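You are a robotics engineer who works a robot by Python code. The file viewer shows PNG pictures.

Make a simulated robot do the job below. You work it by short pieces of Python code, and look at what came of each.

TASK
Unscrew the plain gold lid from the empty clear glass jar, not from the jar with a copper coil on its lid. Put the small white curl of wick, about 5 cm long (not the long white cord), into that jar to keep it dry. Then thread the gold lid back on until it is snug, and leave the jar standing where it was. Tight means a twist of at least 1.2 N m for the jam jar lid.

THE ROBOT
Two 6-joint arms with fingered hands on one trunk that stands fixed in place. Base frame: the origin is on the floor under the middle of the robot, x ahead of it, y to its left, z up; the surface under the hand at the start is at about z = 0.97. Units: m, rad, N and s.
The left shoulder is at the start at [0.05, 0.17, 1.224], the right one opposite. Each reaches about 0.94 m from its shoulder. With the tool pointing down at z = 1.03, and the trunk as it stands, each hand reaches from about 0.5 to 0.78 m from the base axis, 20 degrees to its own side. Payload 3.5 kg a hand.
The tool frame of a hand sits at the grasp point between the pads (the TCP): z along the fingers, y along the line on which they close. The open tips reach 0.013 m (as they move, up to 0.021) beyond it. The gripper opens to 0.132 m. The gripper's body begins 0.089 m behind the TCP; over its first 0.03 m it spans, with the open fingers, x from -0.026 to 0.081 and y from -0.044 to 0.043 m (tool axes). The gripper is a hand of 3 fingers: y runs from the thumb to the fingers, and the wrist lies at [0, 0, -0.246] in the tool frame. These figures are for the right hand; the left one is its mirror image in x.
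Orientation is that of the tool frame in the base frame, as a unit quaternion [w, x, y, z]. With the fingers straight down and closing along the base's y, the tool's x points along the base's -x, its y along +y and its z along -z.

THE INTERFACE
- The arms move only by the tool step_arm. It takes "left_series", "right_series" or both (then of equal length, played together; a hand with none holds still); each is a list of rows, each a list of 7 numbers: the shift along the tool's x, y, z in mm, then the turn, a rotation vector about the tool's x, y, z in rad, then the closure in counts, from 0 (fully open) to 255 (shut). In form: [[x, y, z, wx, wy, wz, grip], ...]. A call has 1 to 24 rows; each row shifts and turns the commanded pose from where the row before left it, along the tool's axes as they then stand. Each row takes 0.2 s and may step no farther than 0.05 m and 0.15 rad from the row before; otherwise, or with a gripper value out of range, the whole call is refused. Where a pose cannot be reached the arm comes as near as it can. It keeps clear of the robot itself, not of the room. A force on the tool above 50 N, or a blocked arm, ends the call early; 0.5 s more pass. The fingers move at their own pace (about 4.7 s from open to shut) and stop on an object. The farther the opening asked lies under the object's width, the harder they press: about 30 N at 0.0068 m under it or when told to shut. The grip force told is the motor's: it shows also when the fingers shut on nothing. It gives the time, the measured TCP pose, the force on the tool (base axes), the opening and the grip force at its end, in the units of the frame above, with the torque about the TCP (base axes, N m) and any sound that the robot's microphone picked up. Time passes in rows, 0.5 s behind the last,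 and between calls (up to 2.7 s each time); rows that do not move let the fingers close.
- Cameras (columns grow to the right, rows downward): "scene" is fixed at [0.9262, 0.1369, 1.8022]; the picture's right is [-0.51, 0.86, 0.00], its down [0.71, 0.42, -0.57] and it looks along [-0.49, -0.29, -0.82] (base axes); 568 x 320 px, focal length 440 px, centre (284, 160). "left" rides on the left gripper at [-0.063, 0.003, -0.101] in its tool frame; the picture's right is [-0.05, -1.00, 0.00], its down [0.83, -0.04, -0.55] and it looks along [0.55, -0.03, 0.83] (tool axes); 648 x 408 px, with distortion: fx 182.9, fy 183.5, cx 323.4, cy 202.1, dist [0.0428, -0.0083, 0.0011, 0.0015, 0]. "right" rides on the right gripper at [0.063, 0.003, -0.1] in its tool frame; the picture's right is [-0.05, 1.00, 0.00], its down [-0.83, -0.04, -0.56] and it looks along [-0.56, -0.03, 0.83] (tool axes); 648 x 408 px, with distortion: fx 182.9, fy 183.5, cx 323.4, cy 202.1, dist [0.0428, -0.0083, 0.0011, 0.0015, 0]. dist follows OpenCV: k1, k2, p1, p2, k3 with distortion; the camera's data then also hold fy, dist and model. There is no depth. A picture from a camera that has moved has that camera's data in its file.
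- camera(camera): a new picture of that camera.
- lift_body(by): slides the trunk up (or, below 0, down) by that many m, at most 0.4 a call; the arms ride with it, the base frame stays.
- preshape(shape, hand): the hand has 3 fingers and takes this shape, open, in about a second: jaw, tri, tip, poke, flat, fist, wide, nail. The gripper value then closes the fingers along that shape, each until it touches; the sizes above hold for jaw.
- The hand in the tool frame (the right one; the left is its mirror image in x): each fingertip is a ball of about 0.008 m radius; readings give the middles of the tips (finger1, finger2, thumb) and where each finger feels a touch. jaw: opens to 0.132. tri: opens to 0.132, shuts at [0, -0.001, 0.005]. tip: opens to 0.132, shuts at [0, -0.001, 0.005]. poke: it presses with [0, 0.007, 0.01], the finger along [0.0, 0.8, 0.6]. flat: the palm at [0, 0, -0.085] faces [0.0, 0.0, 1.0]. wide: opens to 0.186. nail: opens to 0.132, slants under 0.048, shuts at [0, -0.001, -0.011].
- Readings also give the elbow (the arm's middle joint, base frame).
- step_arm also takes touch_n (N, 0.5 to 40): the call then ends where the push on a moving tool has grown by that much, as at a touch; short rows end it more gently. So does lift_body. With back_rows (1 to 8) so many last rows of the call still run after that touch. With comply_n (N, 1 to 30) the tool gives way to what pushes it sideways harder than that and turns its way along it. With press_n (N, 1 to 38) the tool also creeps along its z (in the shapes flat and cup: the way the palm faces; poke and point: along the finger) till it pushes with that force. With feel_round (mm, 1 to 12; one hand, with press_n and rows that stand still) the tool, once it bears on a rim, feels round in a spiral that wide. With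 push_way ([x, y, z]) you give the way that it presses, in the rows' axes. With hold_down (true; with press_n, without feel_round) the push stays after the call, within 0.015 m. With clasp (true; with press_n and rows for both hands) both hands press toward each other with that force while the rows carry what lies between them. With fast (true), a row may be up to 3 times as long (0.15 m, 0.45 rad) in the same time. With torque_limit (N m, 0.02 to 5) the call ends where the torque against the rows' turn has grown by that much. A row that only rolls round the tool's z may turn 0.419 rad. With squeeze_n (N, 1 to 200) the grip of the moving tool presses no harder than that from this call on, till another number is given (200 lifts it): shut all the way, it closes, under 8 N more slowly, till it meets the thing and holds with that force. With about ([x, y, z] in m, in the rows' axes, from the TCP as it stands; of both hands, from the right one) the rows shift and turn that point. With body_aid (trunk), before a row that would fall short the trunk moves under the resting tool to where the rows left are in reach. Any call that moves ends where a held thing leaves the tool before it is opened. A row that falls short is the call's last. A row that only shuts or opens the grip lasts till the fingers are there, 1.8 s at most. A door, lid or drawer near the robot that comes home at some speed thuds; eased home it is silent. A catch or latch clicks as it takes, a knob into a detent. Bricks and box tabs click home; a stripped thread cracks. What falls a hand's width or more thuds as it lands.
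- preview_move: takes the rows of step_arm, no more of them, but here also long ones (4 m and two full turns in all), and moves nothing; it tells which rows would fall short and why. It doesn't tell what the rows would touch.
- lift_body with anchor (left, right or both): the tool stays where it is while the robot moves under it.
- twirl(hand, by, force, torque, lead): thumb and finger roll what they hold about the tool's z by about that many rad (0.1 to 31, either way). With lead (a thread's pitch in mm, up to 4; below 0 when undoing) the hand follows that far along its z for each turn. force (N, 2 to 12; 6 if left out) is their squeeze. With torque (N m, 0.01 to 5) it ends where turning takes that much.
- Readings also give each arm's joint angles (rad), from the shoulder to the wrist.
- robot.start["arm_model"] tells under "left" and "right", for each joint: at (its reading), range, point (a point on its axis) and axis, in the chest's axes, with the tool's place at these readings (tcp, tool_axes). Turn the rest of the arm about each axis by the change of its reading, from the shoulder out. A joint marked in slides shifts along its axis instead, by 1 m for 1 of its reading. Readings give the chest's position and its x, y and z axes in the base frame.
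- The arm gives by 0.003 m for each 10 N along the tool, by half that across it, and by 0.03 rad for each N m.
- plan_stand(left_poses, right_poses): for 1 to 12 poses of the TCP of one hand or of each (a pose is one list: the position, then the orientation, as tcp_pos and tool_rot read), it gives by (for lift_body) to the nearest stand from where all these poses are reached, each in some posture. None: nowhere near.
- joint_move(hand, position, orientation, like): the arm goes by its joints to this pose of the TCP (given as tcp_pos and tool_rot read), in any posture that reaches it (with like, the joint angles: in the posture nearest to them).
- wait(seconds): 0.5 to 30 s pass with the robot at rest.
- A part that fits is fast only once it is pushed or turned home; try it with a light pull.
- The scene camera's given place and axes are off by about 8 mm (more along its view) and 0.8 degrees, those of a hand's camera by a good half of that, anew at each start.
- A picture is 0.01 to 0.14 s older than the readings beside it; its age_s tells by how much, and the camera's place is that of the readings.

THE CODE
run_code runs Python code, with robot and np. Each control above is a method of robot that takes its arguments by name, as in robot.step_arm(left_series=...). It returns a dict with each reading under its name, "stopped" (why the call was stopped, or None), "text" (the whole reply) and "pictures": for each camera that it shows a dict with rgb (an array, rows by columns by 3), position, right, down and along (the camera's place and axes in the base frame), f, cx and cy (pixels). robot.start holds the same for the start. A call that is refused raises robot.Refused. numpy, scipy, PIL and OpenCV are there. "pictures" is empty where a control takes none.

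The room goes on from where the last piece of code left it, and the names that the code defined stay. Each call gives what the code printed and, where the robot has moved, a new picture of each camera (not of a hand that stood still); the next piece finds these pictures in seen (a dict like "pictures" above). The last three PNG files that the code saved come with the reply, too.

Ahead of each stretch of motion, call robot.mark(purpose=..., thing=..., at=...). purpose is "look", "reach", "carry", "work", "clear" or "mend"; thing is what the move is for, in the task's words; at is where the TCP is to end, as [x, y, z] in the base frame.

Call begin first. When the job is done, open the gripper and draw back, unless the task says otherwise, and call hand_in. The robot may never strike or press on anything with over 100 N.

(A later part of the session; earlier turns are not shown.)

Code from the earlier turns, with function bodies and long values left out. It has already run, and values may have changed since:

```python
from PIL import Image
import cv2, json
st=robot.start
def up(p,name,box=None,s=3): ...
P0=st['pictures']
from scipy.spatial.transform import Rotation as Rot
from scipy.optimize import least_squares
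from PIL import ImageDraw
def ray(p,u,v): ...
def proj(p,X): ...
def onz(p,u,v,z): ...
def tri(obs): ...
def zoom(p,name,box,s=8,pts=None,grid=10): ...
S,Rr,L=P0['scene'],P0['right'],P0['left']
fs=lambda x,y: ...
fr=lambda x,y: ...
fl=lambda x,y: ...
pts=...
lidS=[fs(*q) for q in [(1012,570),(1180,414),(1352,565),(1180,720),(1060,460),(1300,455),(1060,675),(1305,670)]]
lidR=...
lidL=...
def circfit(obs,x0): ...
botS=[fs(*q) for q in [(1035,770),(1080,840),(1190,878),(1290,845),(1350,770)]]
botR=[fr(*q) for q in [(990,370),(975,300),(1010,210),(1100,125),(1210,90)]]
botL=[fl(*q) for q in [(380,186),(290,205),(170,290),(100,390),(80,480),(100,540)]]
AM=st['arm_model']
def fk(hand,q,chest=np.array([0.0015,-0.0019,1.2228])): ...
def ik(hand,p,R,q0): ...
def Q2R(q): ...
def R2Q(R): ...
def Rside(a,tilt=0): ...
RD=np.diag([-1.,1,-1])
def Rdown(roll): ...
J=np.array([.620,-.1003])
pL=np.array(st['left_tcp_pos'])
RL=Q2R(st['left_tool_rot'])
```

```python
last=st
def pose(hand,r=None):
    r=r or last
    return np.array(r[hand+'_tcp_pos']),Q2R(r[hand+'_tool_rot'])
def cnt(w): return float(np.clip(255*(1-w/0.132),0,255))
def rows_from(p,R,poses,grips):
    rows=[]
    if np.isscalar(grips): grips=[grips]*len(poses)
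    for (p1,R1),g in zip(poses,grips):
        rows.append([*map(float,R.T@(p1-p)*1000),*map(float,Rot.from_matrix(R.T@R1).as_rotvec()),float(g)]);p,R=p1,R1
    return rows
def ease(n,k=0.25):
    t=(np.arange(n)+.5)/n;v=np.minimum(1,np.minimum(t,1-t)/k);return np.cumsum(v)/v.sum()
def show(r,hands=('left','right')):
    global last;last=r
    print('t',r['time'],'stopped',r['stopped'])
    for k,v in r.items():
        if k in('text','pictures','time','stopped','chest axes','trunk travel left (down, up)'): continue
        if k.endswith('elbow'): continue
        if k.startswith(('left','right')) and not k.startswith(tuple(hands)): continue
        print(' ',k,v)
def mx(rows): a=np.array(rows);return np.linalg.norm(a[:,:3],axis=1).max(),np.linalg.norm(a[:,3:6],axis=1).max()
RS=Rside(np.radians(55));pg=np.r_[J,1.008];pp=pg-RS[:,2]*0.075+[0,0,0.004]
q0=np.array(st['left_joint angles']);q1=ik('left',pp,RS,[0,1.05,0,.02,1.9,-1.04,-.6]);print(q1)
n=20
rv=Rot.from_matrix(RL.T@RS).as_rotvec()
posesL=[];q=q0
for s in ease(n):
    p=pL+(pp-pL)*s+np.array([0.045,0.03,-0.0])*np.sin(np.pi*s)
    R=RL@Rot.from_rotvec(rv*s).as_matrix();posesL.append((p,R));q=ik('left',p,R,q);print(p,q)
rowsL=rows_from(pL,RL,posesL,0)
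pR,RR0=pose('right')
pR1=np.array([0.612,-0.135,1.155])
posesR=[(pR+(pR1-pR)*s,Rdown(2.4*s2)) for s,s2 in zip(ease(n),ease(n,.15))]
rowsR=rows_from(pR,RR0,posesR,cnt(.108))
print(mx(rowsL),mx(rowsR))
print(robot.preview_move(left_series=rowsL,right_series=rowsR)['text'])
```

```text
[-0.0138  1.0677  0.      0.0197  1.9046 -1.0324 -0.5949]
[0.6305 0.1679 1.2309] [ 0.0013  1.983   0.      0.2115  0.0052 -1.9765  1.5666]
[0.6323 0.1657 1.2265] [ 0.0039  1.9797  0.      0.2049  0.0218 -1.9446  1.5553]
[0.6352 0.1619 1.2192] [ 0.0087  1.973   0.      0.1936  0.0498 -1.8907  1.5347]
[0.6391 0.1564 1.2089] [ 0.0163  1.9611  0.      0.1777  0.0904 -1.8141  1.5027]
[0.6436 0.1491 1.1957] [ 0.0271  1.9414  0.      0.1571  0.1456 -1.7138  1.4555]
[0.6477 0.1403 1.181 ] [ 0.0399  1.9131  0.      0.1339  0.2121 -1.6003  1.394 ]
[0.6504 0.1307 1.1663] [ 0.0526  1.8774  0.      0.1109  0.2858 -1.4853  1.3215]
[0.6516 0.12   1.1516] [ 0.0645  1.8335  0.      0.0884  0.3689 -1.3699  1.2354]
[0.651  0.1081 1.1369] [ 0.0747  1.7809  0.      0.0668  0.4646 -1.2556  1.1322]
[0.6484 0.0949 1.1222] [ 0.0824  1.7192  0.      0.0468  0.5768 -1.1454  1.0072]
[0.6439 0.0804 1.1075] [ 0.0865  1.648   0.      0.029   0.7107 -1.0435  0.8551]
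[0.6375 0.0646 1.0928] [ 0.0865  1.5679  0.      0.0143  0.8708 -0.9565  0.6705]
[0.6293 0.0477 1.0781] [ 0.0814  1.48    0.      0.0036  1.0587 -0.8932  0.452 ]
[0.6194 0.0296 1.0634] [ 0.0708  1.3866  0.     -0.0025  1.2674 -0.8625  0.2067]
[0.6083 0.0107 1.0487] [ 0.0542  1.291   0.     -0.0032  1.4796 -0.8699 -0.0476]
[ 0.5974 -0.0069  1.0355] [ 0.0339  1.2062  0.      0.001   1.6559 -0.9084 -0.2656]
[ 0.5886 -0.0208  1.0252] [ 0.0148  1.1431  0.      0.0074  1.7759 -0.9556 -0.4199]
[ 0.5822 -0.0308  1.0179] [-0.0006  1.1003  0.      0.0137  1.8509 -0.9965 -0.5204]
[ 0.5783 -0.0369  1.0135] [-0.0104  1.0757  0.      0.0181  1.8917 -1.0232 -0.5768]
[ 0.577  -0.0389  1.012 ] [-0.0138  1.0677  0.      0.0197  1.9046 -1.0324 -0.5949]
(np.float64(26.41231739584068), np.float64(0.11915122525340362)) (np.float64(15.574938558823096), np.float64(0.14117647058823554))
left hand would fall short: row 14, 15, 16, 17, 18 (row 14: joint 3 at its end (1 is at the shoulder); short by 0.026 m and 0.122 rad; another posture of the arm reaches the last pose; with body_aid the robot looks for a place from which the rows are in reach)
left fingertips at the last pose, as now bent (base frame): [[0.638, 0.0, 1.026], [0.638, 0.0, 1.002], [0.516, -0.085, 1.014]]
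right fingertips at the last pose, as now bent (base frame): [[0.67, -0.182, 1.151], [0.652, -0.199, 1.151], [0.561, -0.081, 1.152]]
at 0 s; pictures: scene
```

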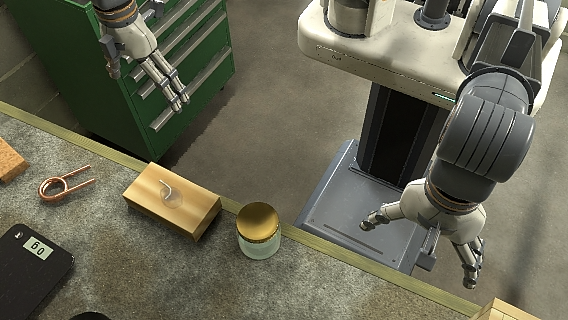

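```python
RS=Rside(np.radians(58));pg=np.r_[J,1.008];pp=pg-RS[:,2]*0.075+[0,0,0.008]
q1=ik('left',pp,RS,q1);print(q1)
rv=Rot.from_matrix(RL.T@RS).as_rotvec()
posesL=[];q=q0
for s in ease(n):
    p=pL+(pp-pL)*s+np.array([0.062,0.035,0.0])*np.sin(np.pi*s**1.3)
    R=RL@Rot.from_rotvec(rv*s).as_matrix();posesL.append((p,R));q=ik('left',p,R,q);print(p,q,'wrist',p-R[:,2]*.246)
rowsL=rows_from(pL,RL,posesL,0)
print(mx(rowsL),mx(rowsR))
print(robot.preview_move(left_series=rowsL,right_series=rowsR)['text'])
```

```text
[ 0.0099  1.0905  0.      0.0302  1.8453 -1.0896 -0.547 ]
[0.6299 0.1675 1.231 ] [ 0.0006  1.9835  0.      0.211   0.0055 -1.9771  1.5672] wrist [0.628  0.1688 1.4769]
[0.6303 0.1642 1.2266] [ 0.0018  1.981   0.      0.2032  0.0229 -1.9463  1.5567] wrist [0.6215 0.1695 1.4724]
[0.6319 0.1592 1.2194] [ 0.0051  1.9752  0.      0.191   0.0522 -1.8938  1.5369] wrist [0.6117 0.1713 1.4643]
[0.6352 0.1528 1.2093] [ 0.0118  1.964   0.      0.1747  0.0944 -1.8184  1.5046] wrist [0.5994 0.1749 1.4517]
[0.6403 0.145  1.1963] [ 0.0229  1.944   0.      0.155   0.152  -1.719   1.4552] wrist [0.5853 0.1806 1.4335]
[0.6466 0.1367 1.1819] [ 0.0378  1.9144  0.      0.1344  0.2217 -1.6063  1.3893] wrist [0.5718 0.1881 1.4106]
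[0.6529 0.1285 1.1675] [ 0.0542  1.8767  0.      0.1154  0.2996 -1.4927  1.3103] wrist [0.56  0.196 1.385]
[0.6584 0.1197 1.1531] [ 0.0708  1.831   0.      0.0978  0.3879 -1.3804  1.2162] wrist [0.5494 0.2037 1.357 ]
[0.6625 0.1102 1.1386] [ 0.0863  1.7773  0.      0.0819  0.4893 -1.272   1.1043] wrist [0.5397 0.2106 1.3267]
[0.6644 0.0995 1.1242] [ 0.0993  1.7161  0.      0.0675  0.6068 -1.1711  0.9718] wrist [0.5303 0.216  1.2944]
[0.6636 0.0872 1.1098] [ 0.1087  1.6476  0.      0.0546  0.7431 -1.0821  0.8157] wrist [0.5208 0.2195 1.2602]
[0.6596 0.0731 1.0953] [ 0.1132  1.5724  0.      0.0434  0.8995 -1.0103  0.6343] wrist [0.5109 0.2205 1.2246]
[0.6521 0.0571 1.0809] [ 0.1117  1.4911  0.      0.0341  1.0743 -0.9612  0.4291] wrist [0.5003 0.2185 1.1877]
[0.6411 0.039  1.0665] [ 0.1032  1.4047  0.      0.027   1.2612 -0.9397  0.2061] wrist [0.489  0.2135 1.15  ]
[0.6267 0.0191 1.0521] [ 0.087   1.3146  0.      0.0228  1.4489 -0.9486 -0.0233] wrist [0.4773 0.2052 1.1117]
[ 0.6113 -0.0002  1.0391] [ 0.0652  1.2323  0.      0.0222  1.6079 -0.9819 -0.2247] wrist [0.4668 0.1952 1.0771]
[ 0.5981 -0.016   1.029 ] [ 0.0436  1.1689  0.      0.0241  1.7199 -1.0225 -0.3725] wrist [0.459  0.1858 1.0502]
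[ 0.5883 -0.0274  1.0218] [ 0.0256  1.1248  0.      0.027   1.7923 -1.058  -0.4718] wrist [0.4538 0.1783 1.0312]
[ 0.5823 -0.0344  1.0174] [ 0.0139  1.099   0.      0.0293  1.8324 -1.0815 -0.5285] wrist [0.4508 0.1736 1.0198]
[ 0.5803 -0.0367  1.016 ] [ 0.0099  1.0905  0.      0.0302  1.8453 -1.0896 -0.547 ] wrist [0.4499 0.1719 1.016 ]
(np.float64(28.513770674505885), np.float64(0.12064204927306127)) (np.float64(15.574938558823096), np.float64(0.14117647058823554))
every row is in reach
left fingertips at the last pose, as now bent (base frame): [[0.644, -0.001, 1.03], [0.644, -0.001, 1.006], [0.517, -0.079, 1.018]]
right fingertips at the last pose, as now bent (base frame): [[0.67, -0.182, 1.151], [0.652, -0.199, 1.151], [0.561, -0.081, 1.152]]
at 0 s; pictures: scene
```

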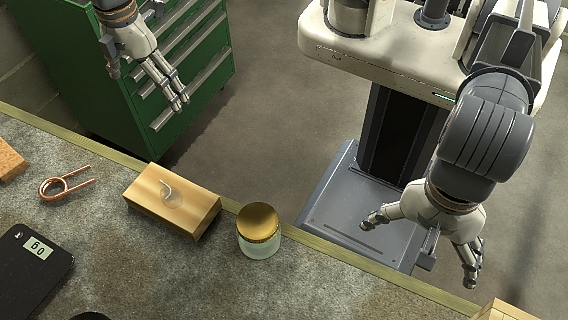

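```python
robot.mark(purpose='reach',thing='empty clear glass jar and its gold lid',at=[float(x) for x in pg])
r=robot.step_arm(left_series=rowsL,right_series=rowsR);show(r)
P1={c:robot.camera(camera=c)['pictures'][c] for c in('scene','right','left')};r1=r
up(P1['scene'],'a.png',s=2);up(P1['right'],'b.png',s=3);up(P1['left'],'c.png',s=3)
```

```text
t 5.2 stopped None
  left_tcp_pos [0.5785, -0.0353, 1.0176]
  left_tool_rot [0.618, 0.341, 0.62, -0.343]
  left_contact_force [-0.9, 0.0, 0.2]
  left_wrist_torque [0.0, -0.02, 0.03]
  left_gripper_width 0.1319
  left_gripper_force 0.0
  left_shape jaw
  left_fingertips [[-0.0123, 0.0739, 0.0046], [0.012, 0.0743, 0.0052], [0.0005, -0.0753, 0.0035]]
  left_joint angles [0.009, 1.094, 0.0, 0.026, 1.847, -1.086, -0.543]
  right_tcp_pos [0.611, -0.1374, 1.1562]
  right_tool_rot [0.001, 0.932, 0.361, 0.001]
  right_contact_force [0.1, 1.1, -0.4]
  right_wrist_torque [-0.01, 0.03, 0.0]
  right_gripper_width 0.1059
  right_gripper_force 0.1
  right_shape jaw
  right_fingertips [[0.0127, 0.0621, 0.0053], [-0.0122, 0.0615, 0.0046], [0.0002, -0.0631, 0.0042]]
  right_joint angles [-0.061, 1.881, 0.0, 0.169, -0.002, -1.878, 0.89]
  left joints allow a turn about the tool's z of [2.443, -3.491]
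  right joints allow a turn about the tool's z of [2.094, -3.84]
  chest position [0.0013, -0.0016, 1.2228]
at 5 s; pictures: scene, right, left, a.png, b.png, c.png
```

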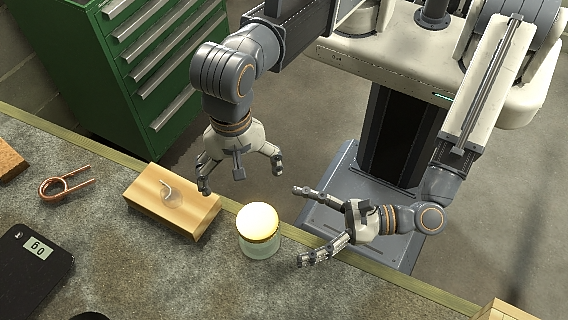

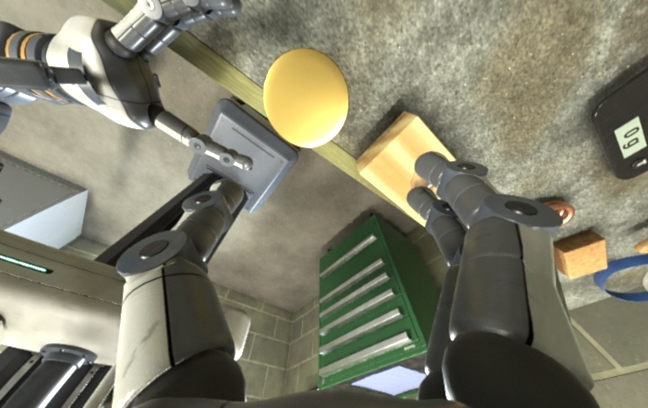

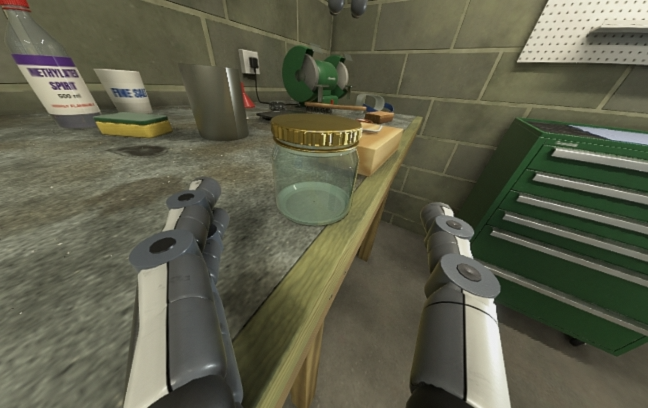

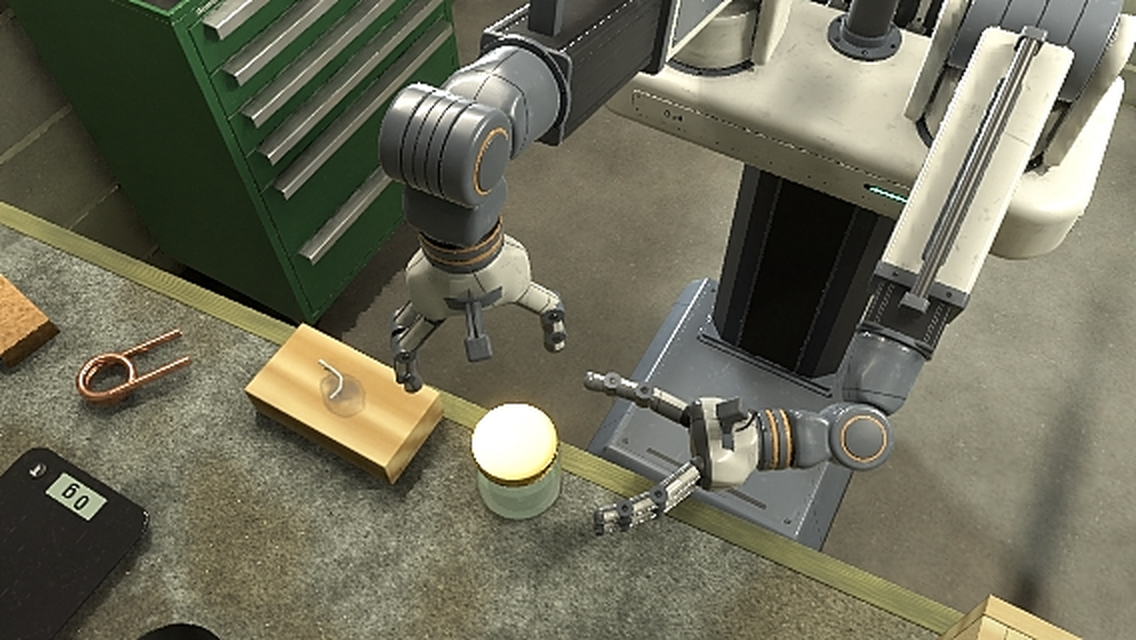

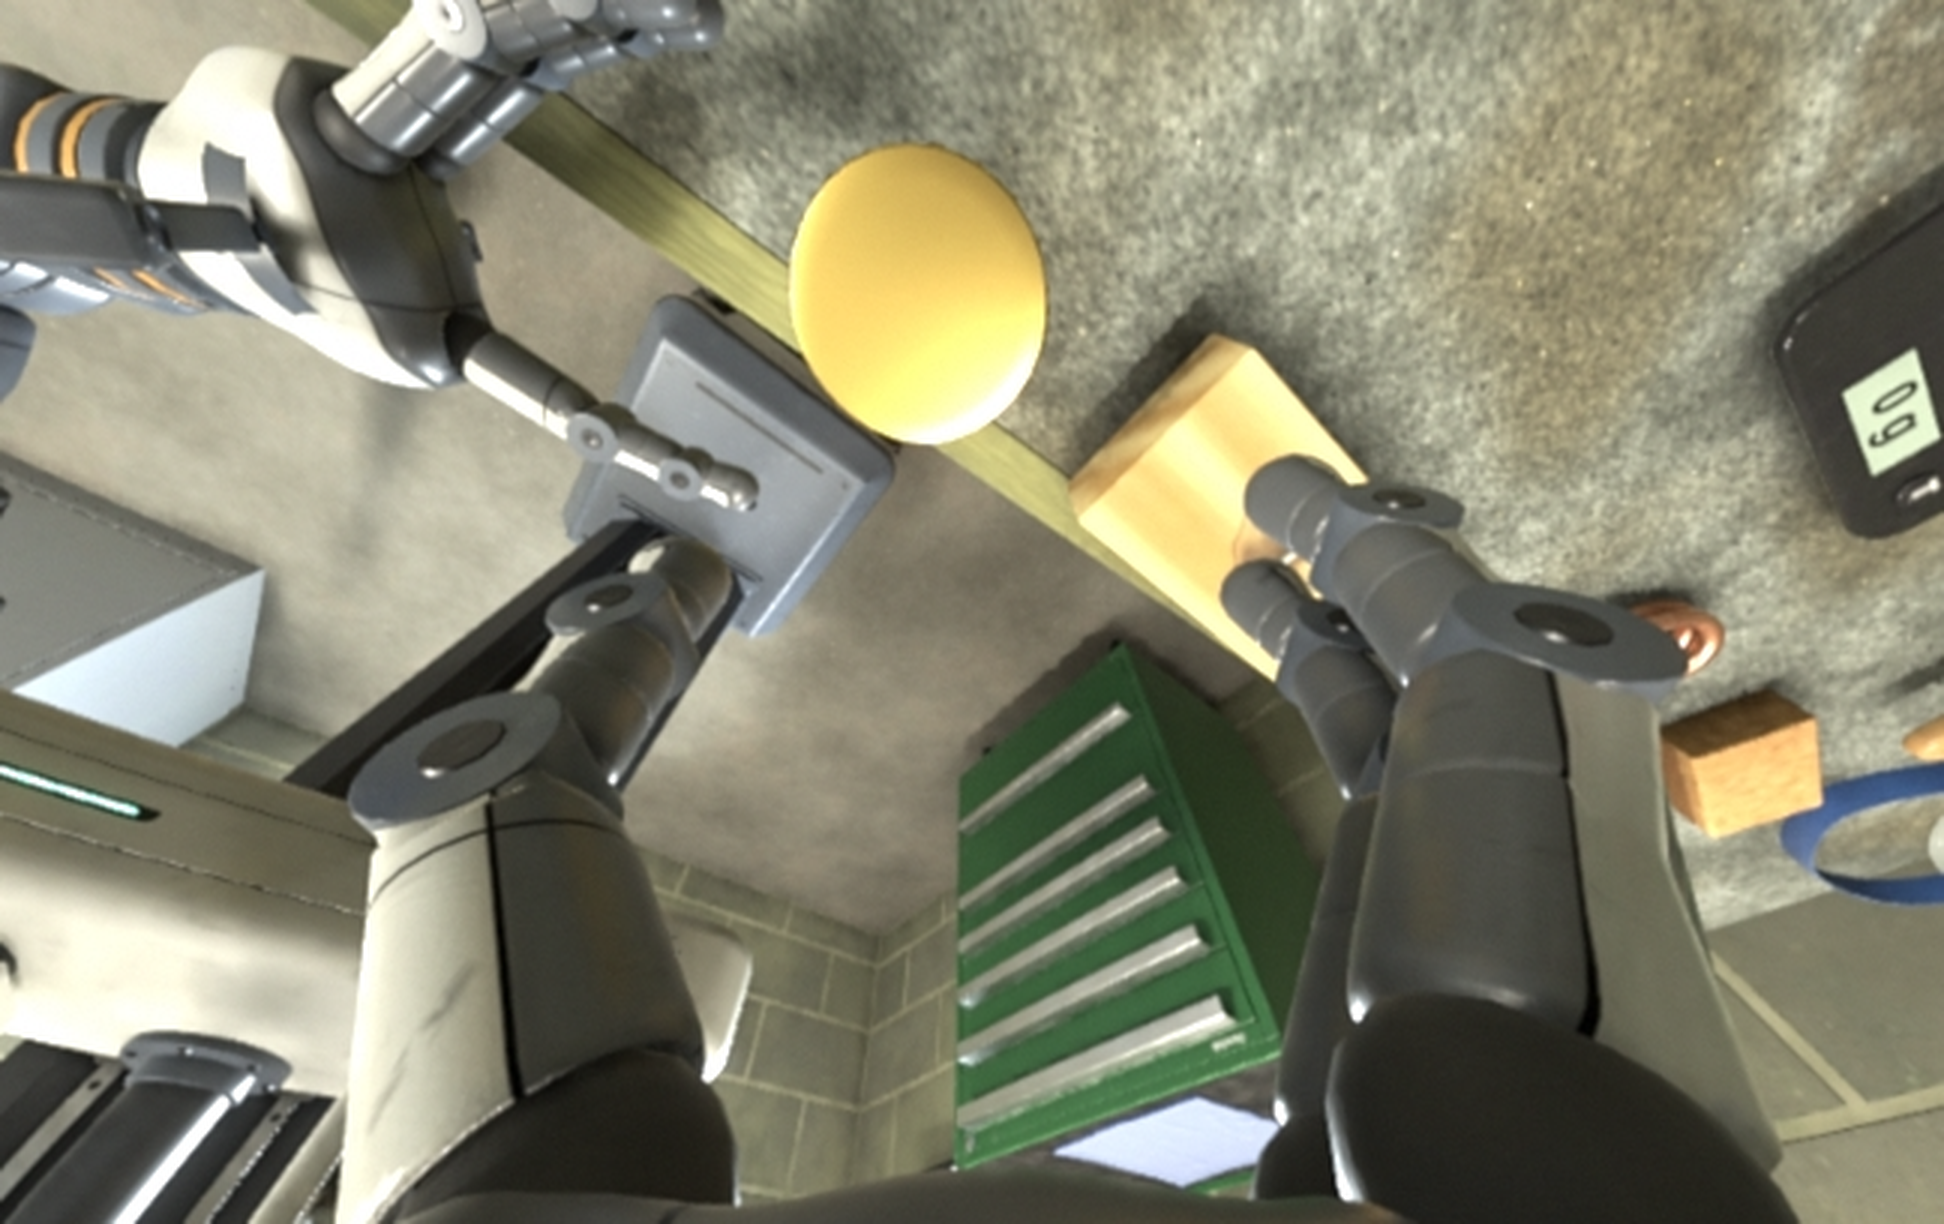

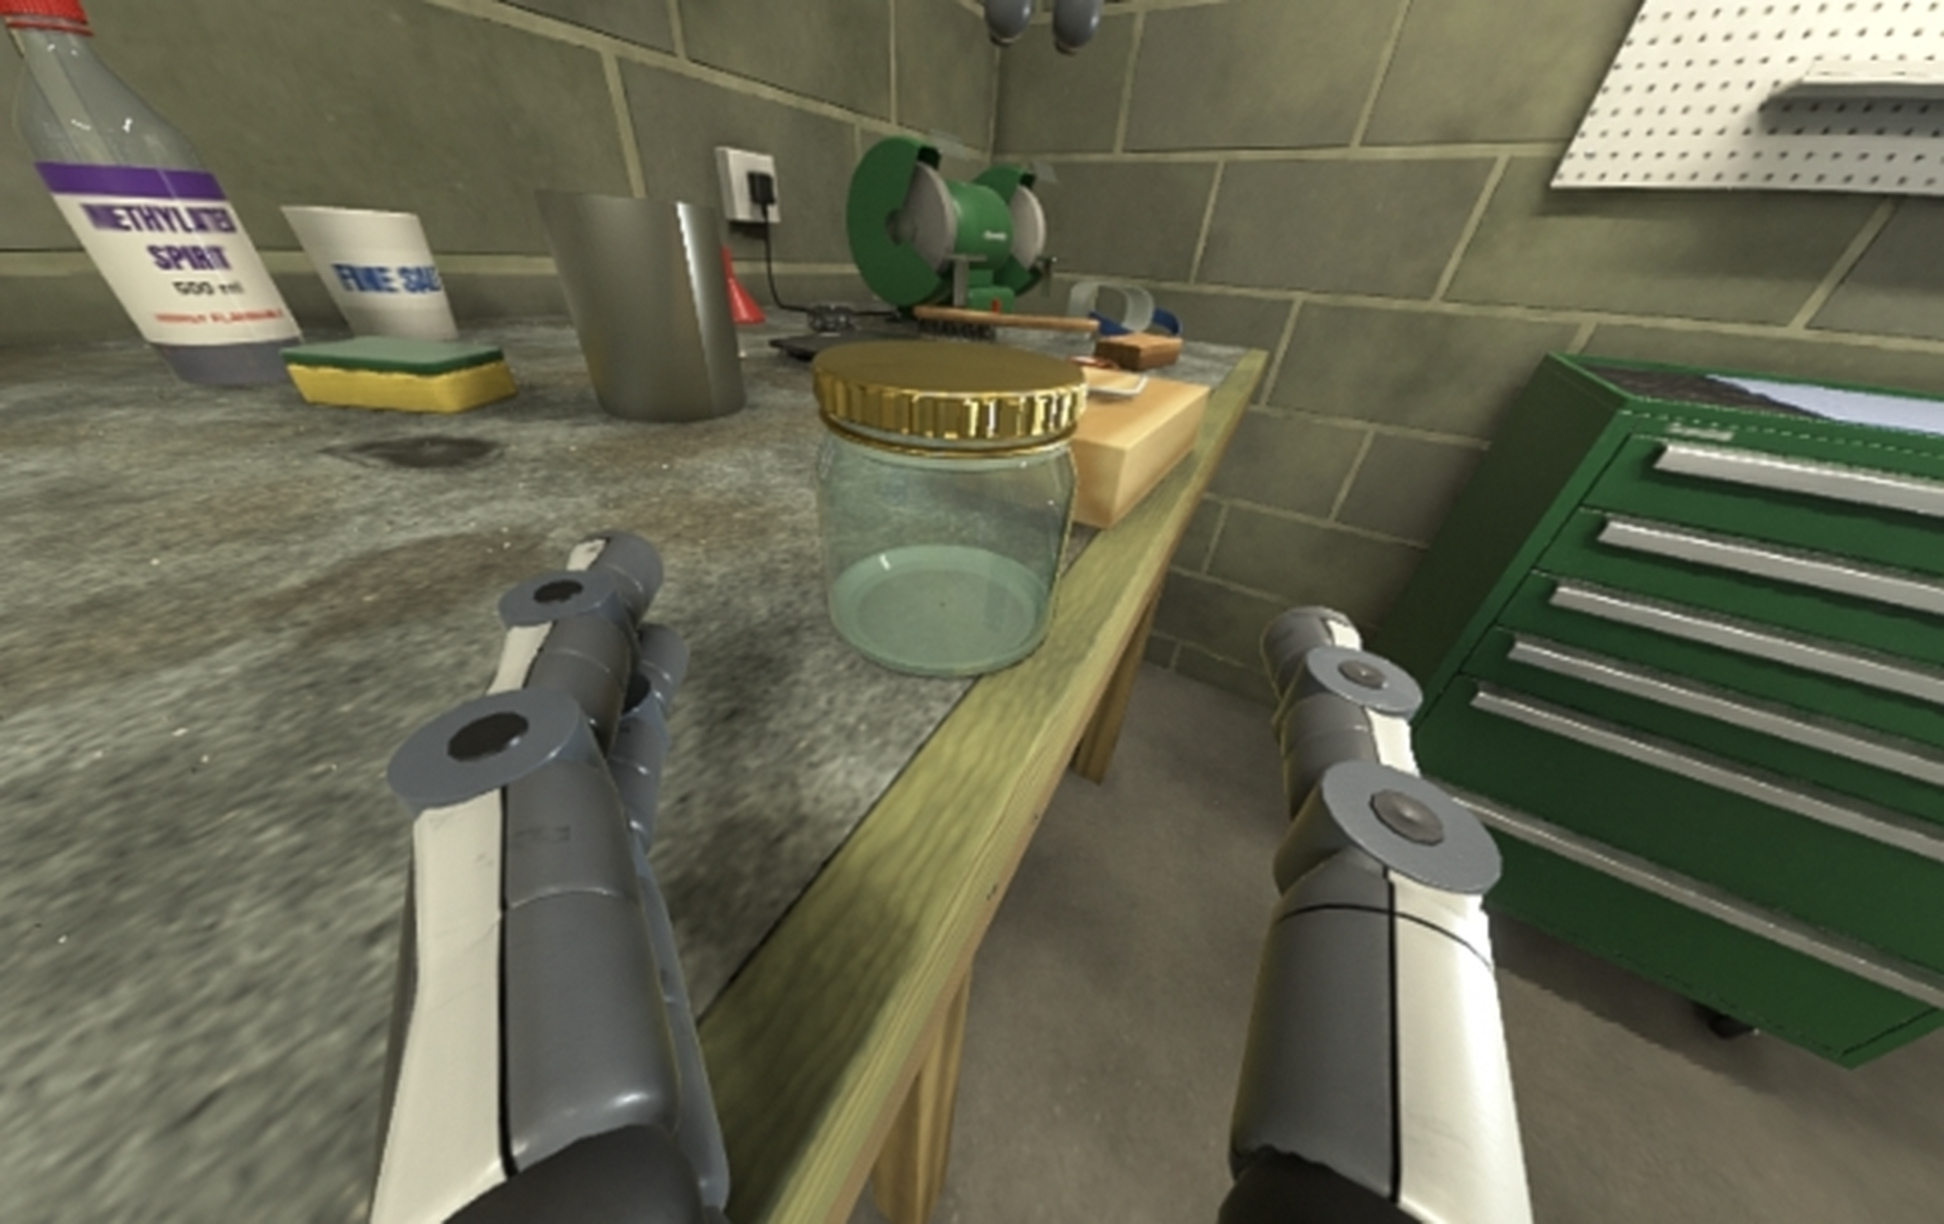

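```python
def circ(c,z,r,n=48): t=np.linspace(0,2*np.pi,n,endpoint=False);return np.c_[c[0]+r*np.cos(t),c[1]+r*np.sin(t),np.full(n,z)]
def tips(hand,r):
    p,R=pose(hand,r);return np.array(r[hand+'_fingertips'])@R.T+p
model=np.r_[circ(J,1.0625,.0386),circ(J,.971,.042),tips('left',r1),tips('right',r1)]
zoom(P1['left'],'a.png',(255,100,415,235),9,proj(P1['left'],model))
zoom(P1['right'],'b.png',(200,0,470,230),6,proj(P1['right'],model))
zoom(P1['scene'],'c.png',(180,150,340,275),9,proj(P1['scene'],model))
for k,p in P1.items(): print(k,{a:b for a,b in p.items() if a!='rgb'})
print(fk('left',r1['left_joint angles'])[0],fk('right',r1['right_joint angles'])[0])
print(fk('left',st['left_joint angles'])[0],fk('right',st['right_joint angles'])[0])
```

```text
scene {'position': array([0.9262, 0.1369, 1.8022]), 'right': array([-0.5088,  0.8609,  0.    ]), 'down': array([ 0.7069,  0.4178, -0.5707]), 'along': array([-0.4913, -0.2904, -0.8211]), 'f': 439.6, 'cx': 284.0, 'cy': 160.0, 'age_s': 0.028}
right {'position': array([ 0.6602, -0.097 ,  1.255 ]), 'right': array([ 0.6359, -0.7718,  0.0021]), 'down': array([-0.6422, -0.5276,  0.5561]), 'along': array([-0.4281, -0.3549, -0.8312]), 'f': 182.9, 'cx': 323.4, 'cy': 202.1, 'fy': 183.5, 'dist': array([ 0.0428, -0.0083,  0.0011,  0.0015,  0.    ]), 'model': 'radial', 'age_s': 0.046}
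left {'position': array([0.5296, 0.0508, 1.0801]), 'right': array([-0.8458, -0.5307,  0.0553]), 'down': array([-0.3347,  0.4471, -0.8295]), 'along': array([ 0.4155, -0.7201, -0.5557]), 'f': 182.9, 'cx': 323.4, 'cy': 202.1, 'fy': 183.5, 'dist': array([ 0.0428, -0.0083,  0.0011,  0.0015,  0.    ]), 'model': 'radial', 'age_s': 0.031}
[ 0.5779 -0.0367  1.0196] [ 0.6109 -0.1379  1.1577]
[0.6266 0.1673 1.2347] [ 0.5695 -0.3536  1.2343]
at 5 s; pictures: a.png, b.png, c.png
```

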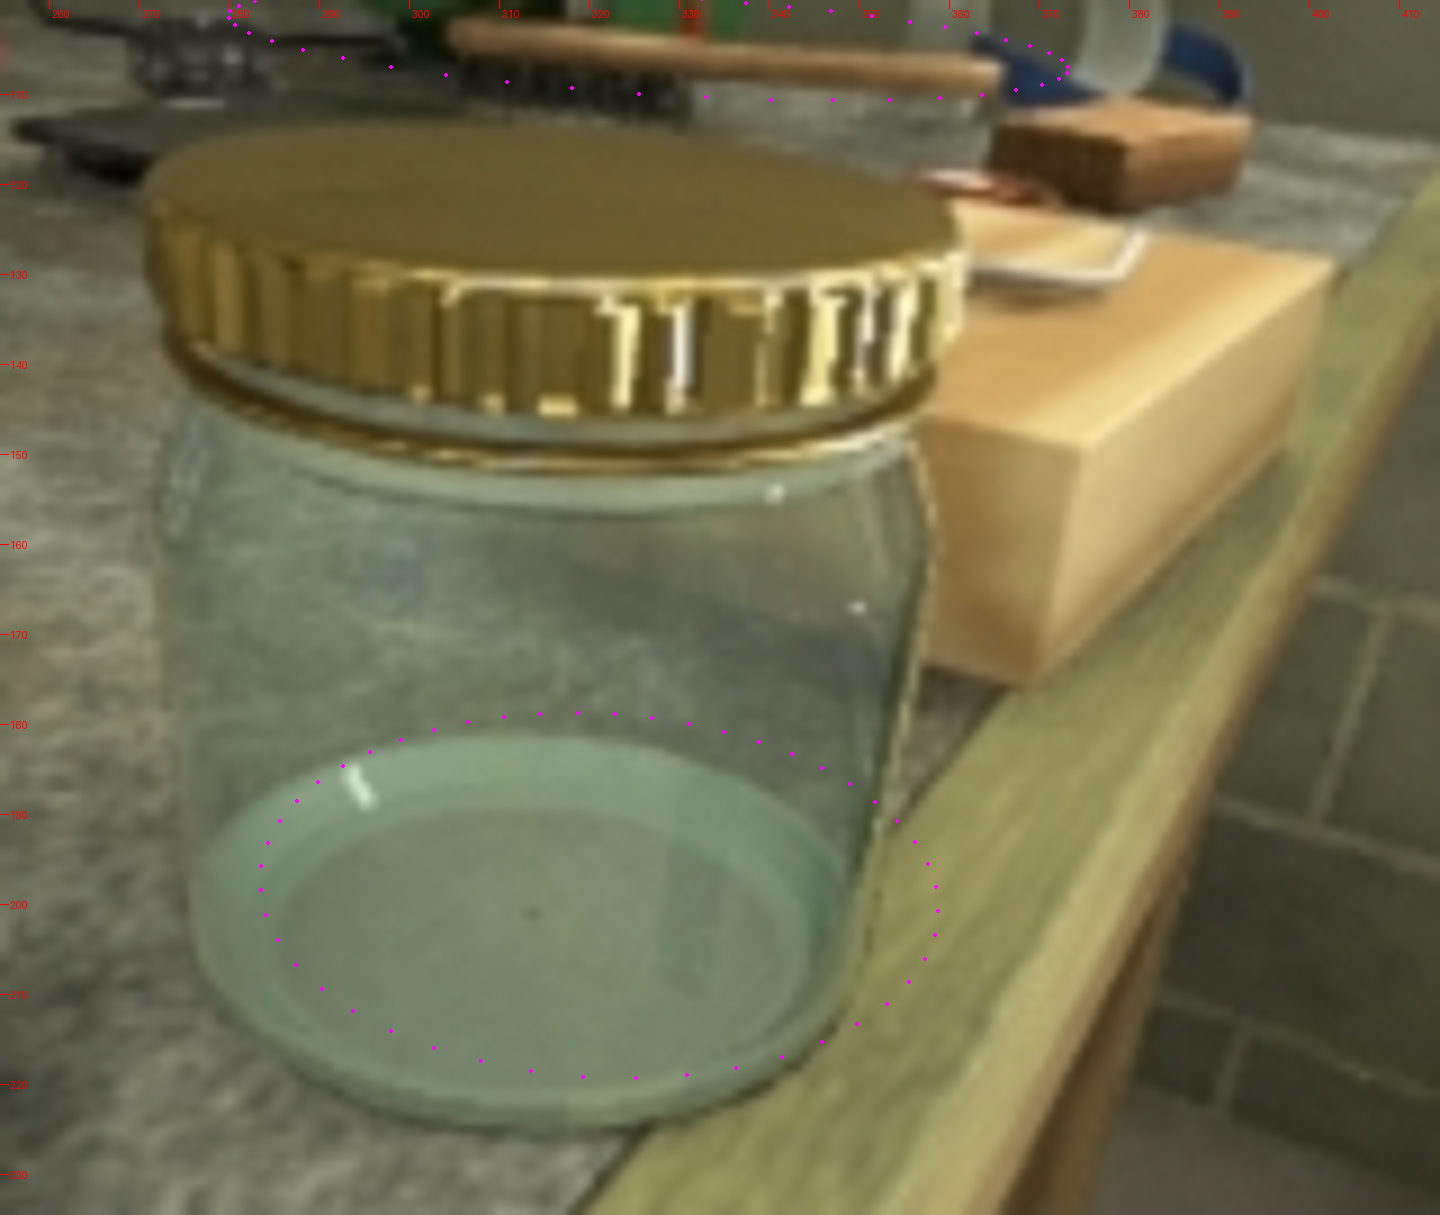

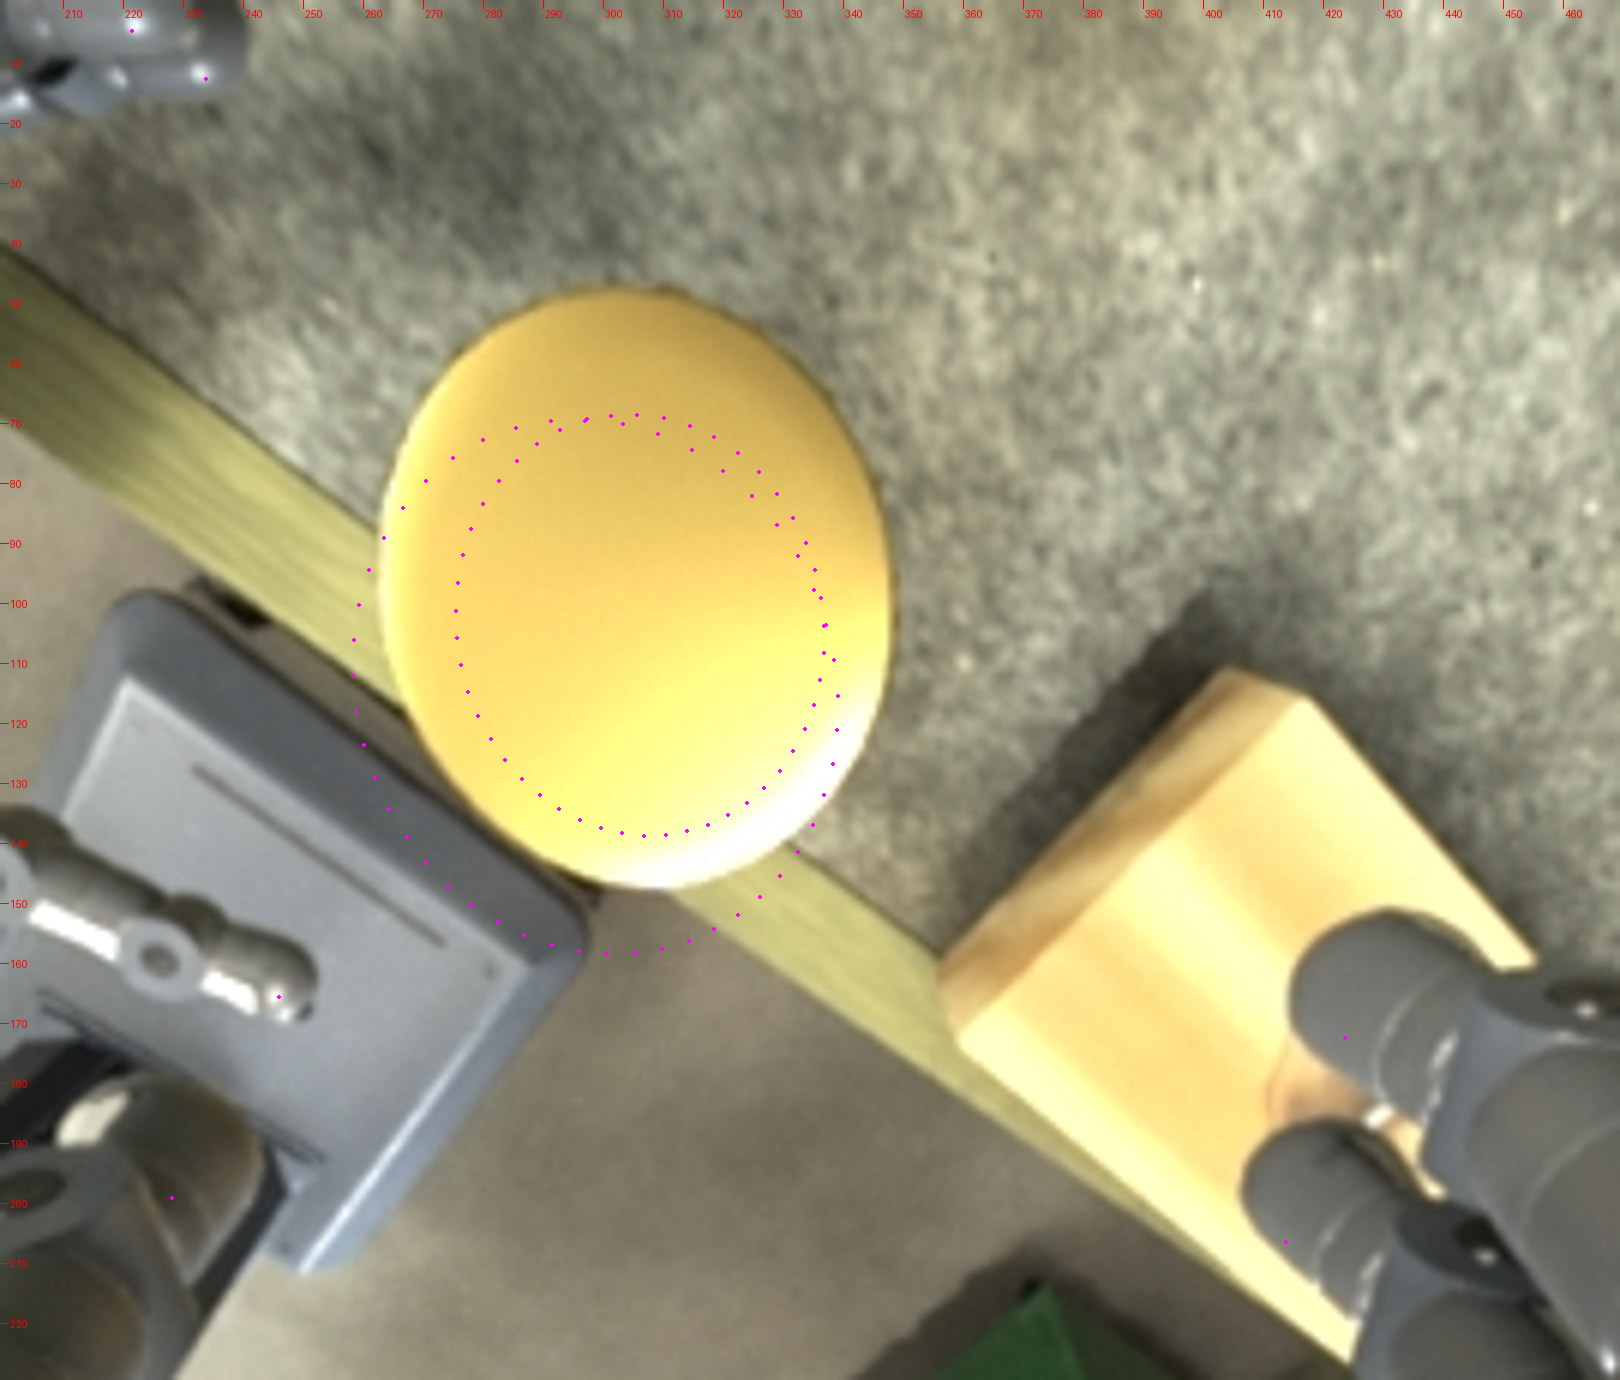

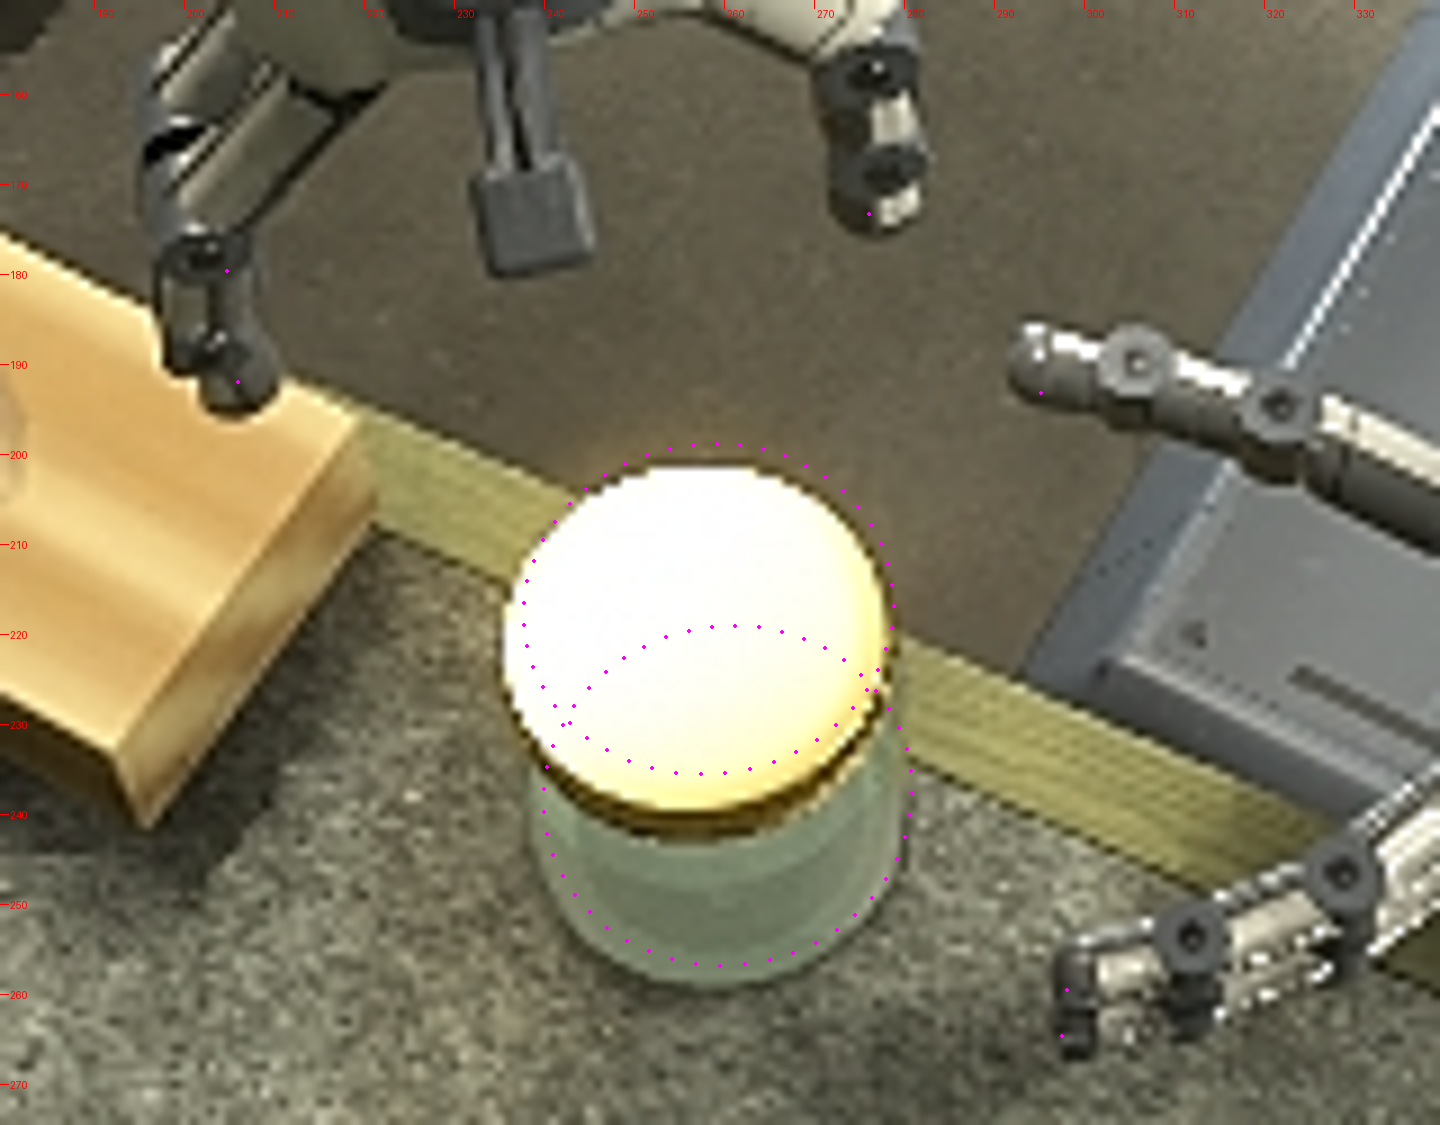

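```python
zoom(P1['left'],'a.png',(160,160,480,260),6,proj(P1['left'],tips('left',r1)))
zoom(P0['right'],'b.png',(160,135,480,235),6,proj(P0['right'],tips('right',st)))
zoom(P1['left'],'c.png',(310,0,390,40),12,proj(P1['left'],tips('right',r1)))
```

```text
at 5 s; pictures: a.png, b.png, c.png
```

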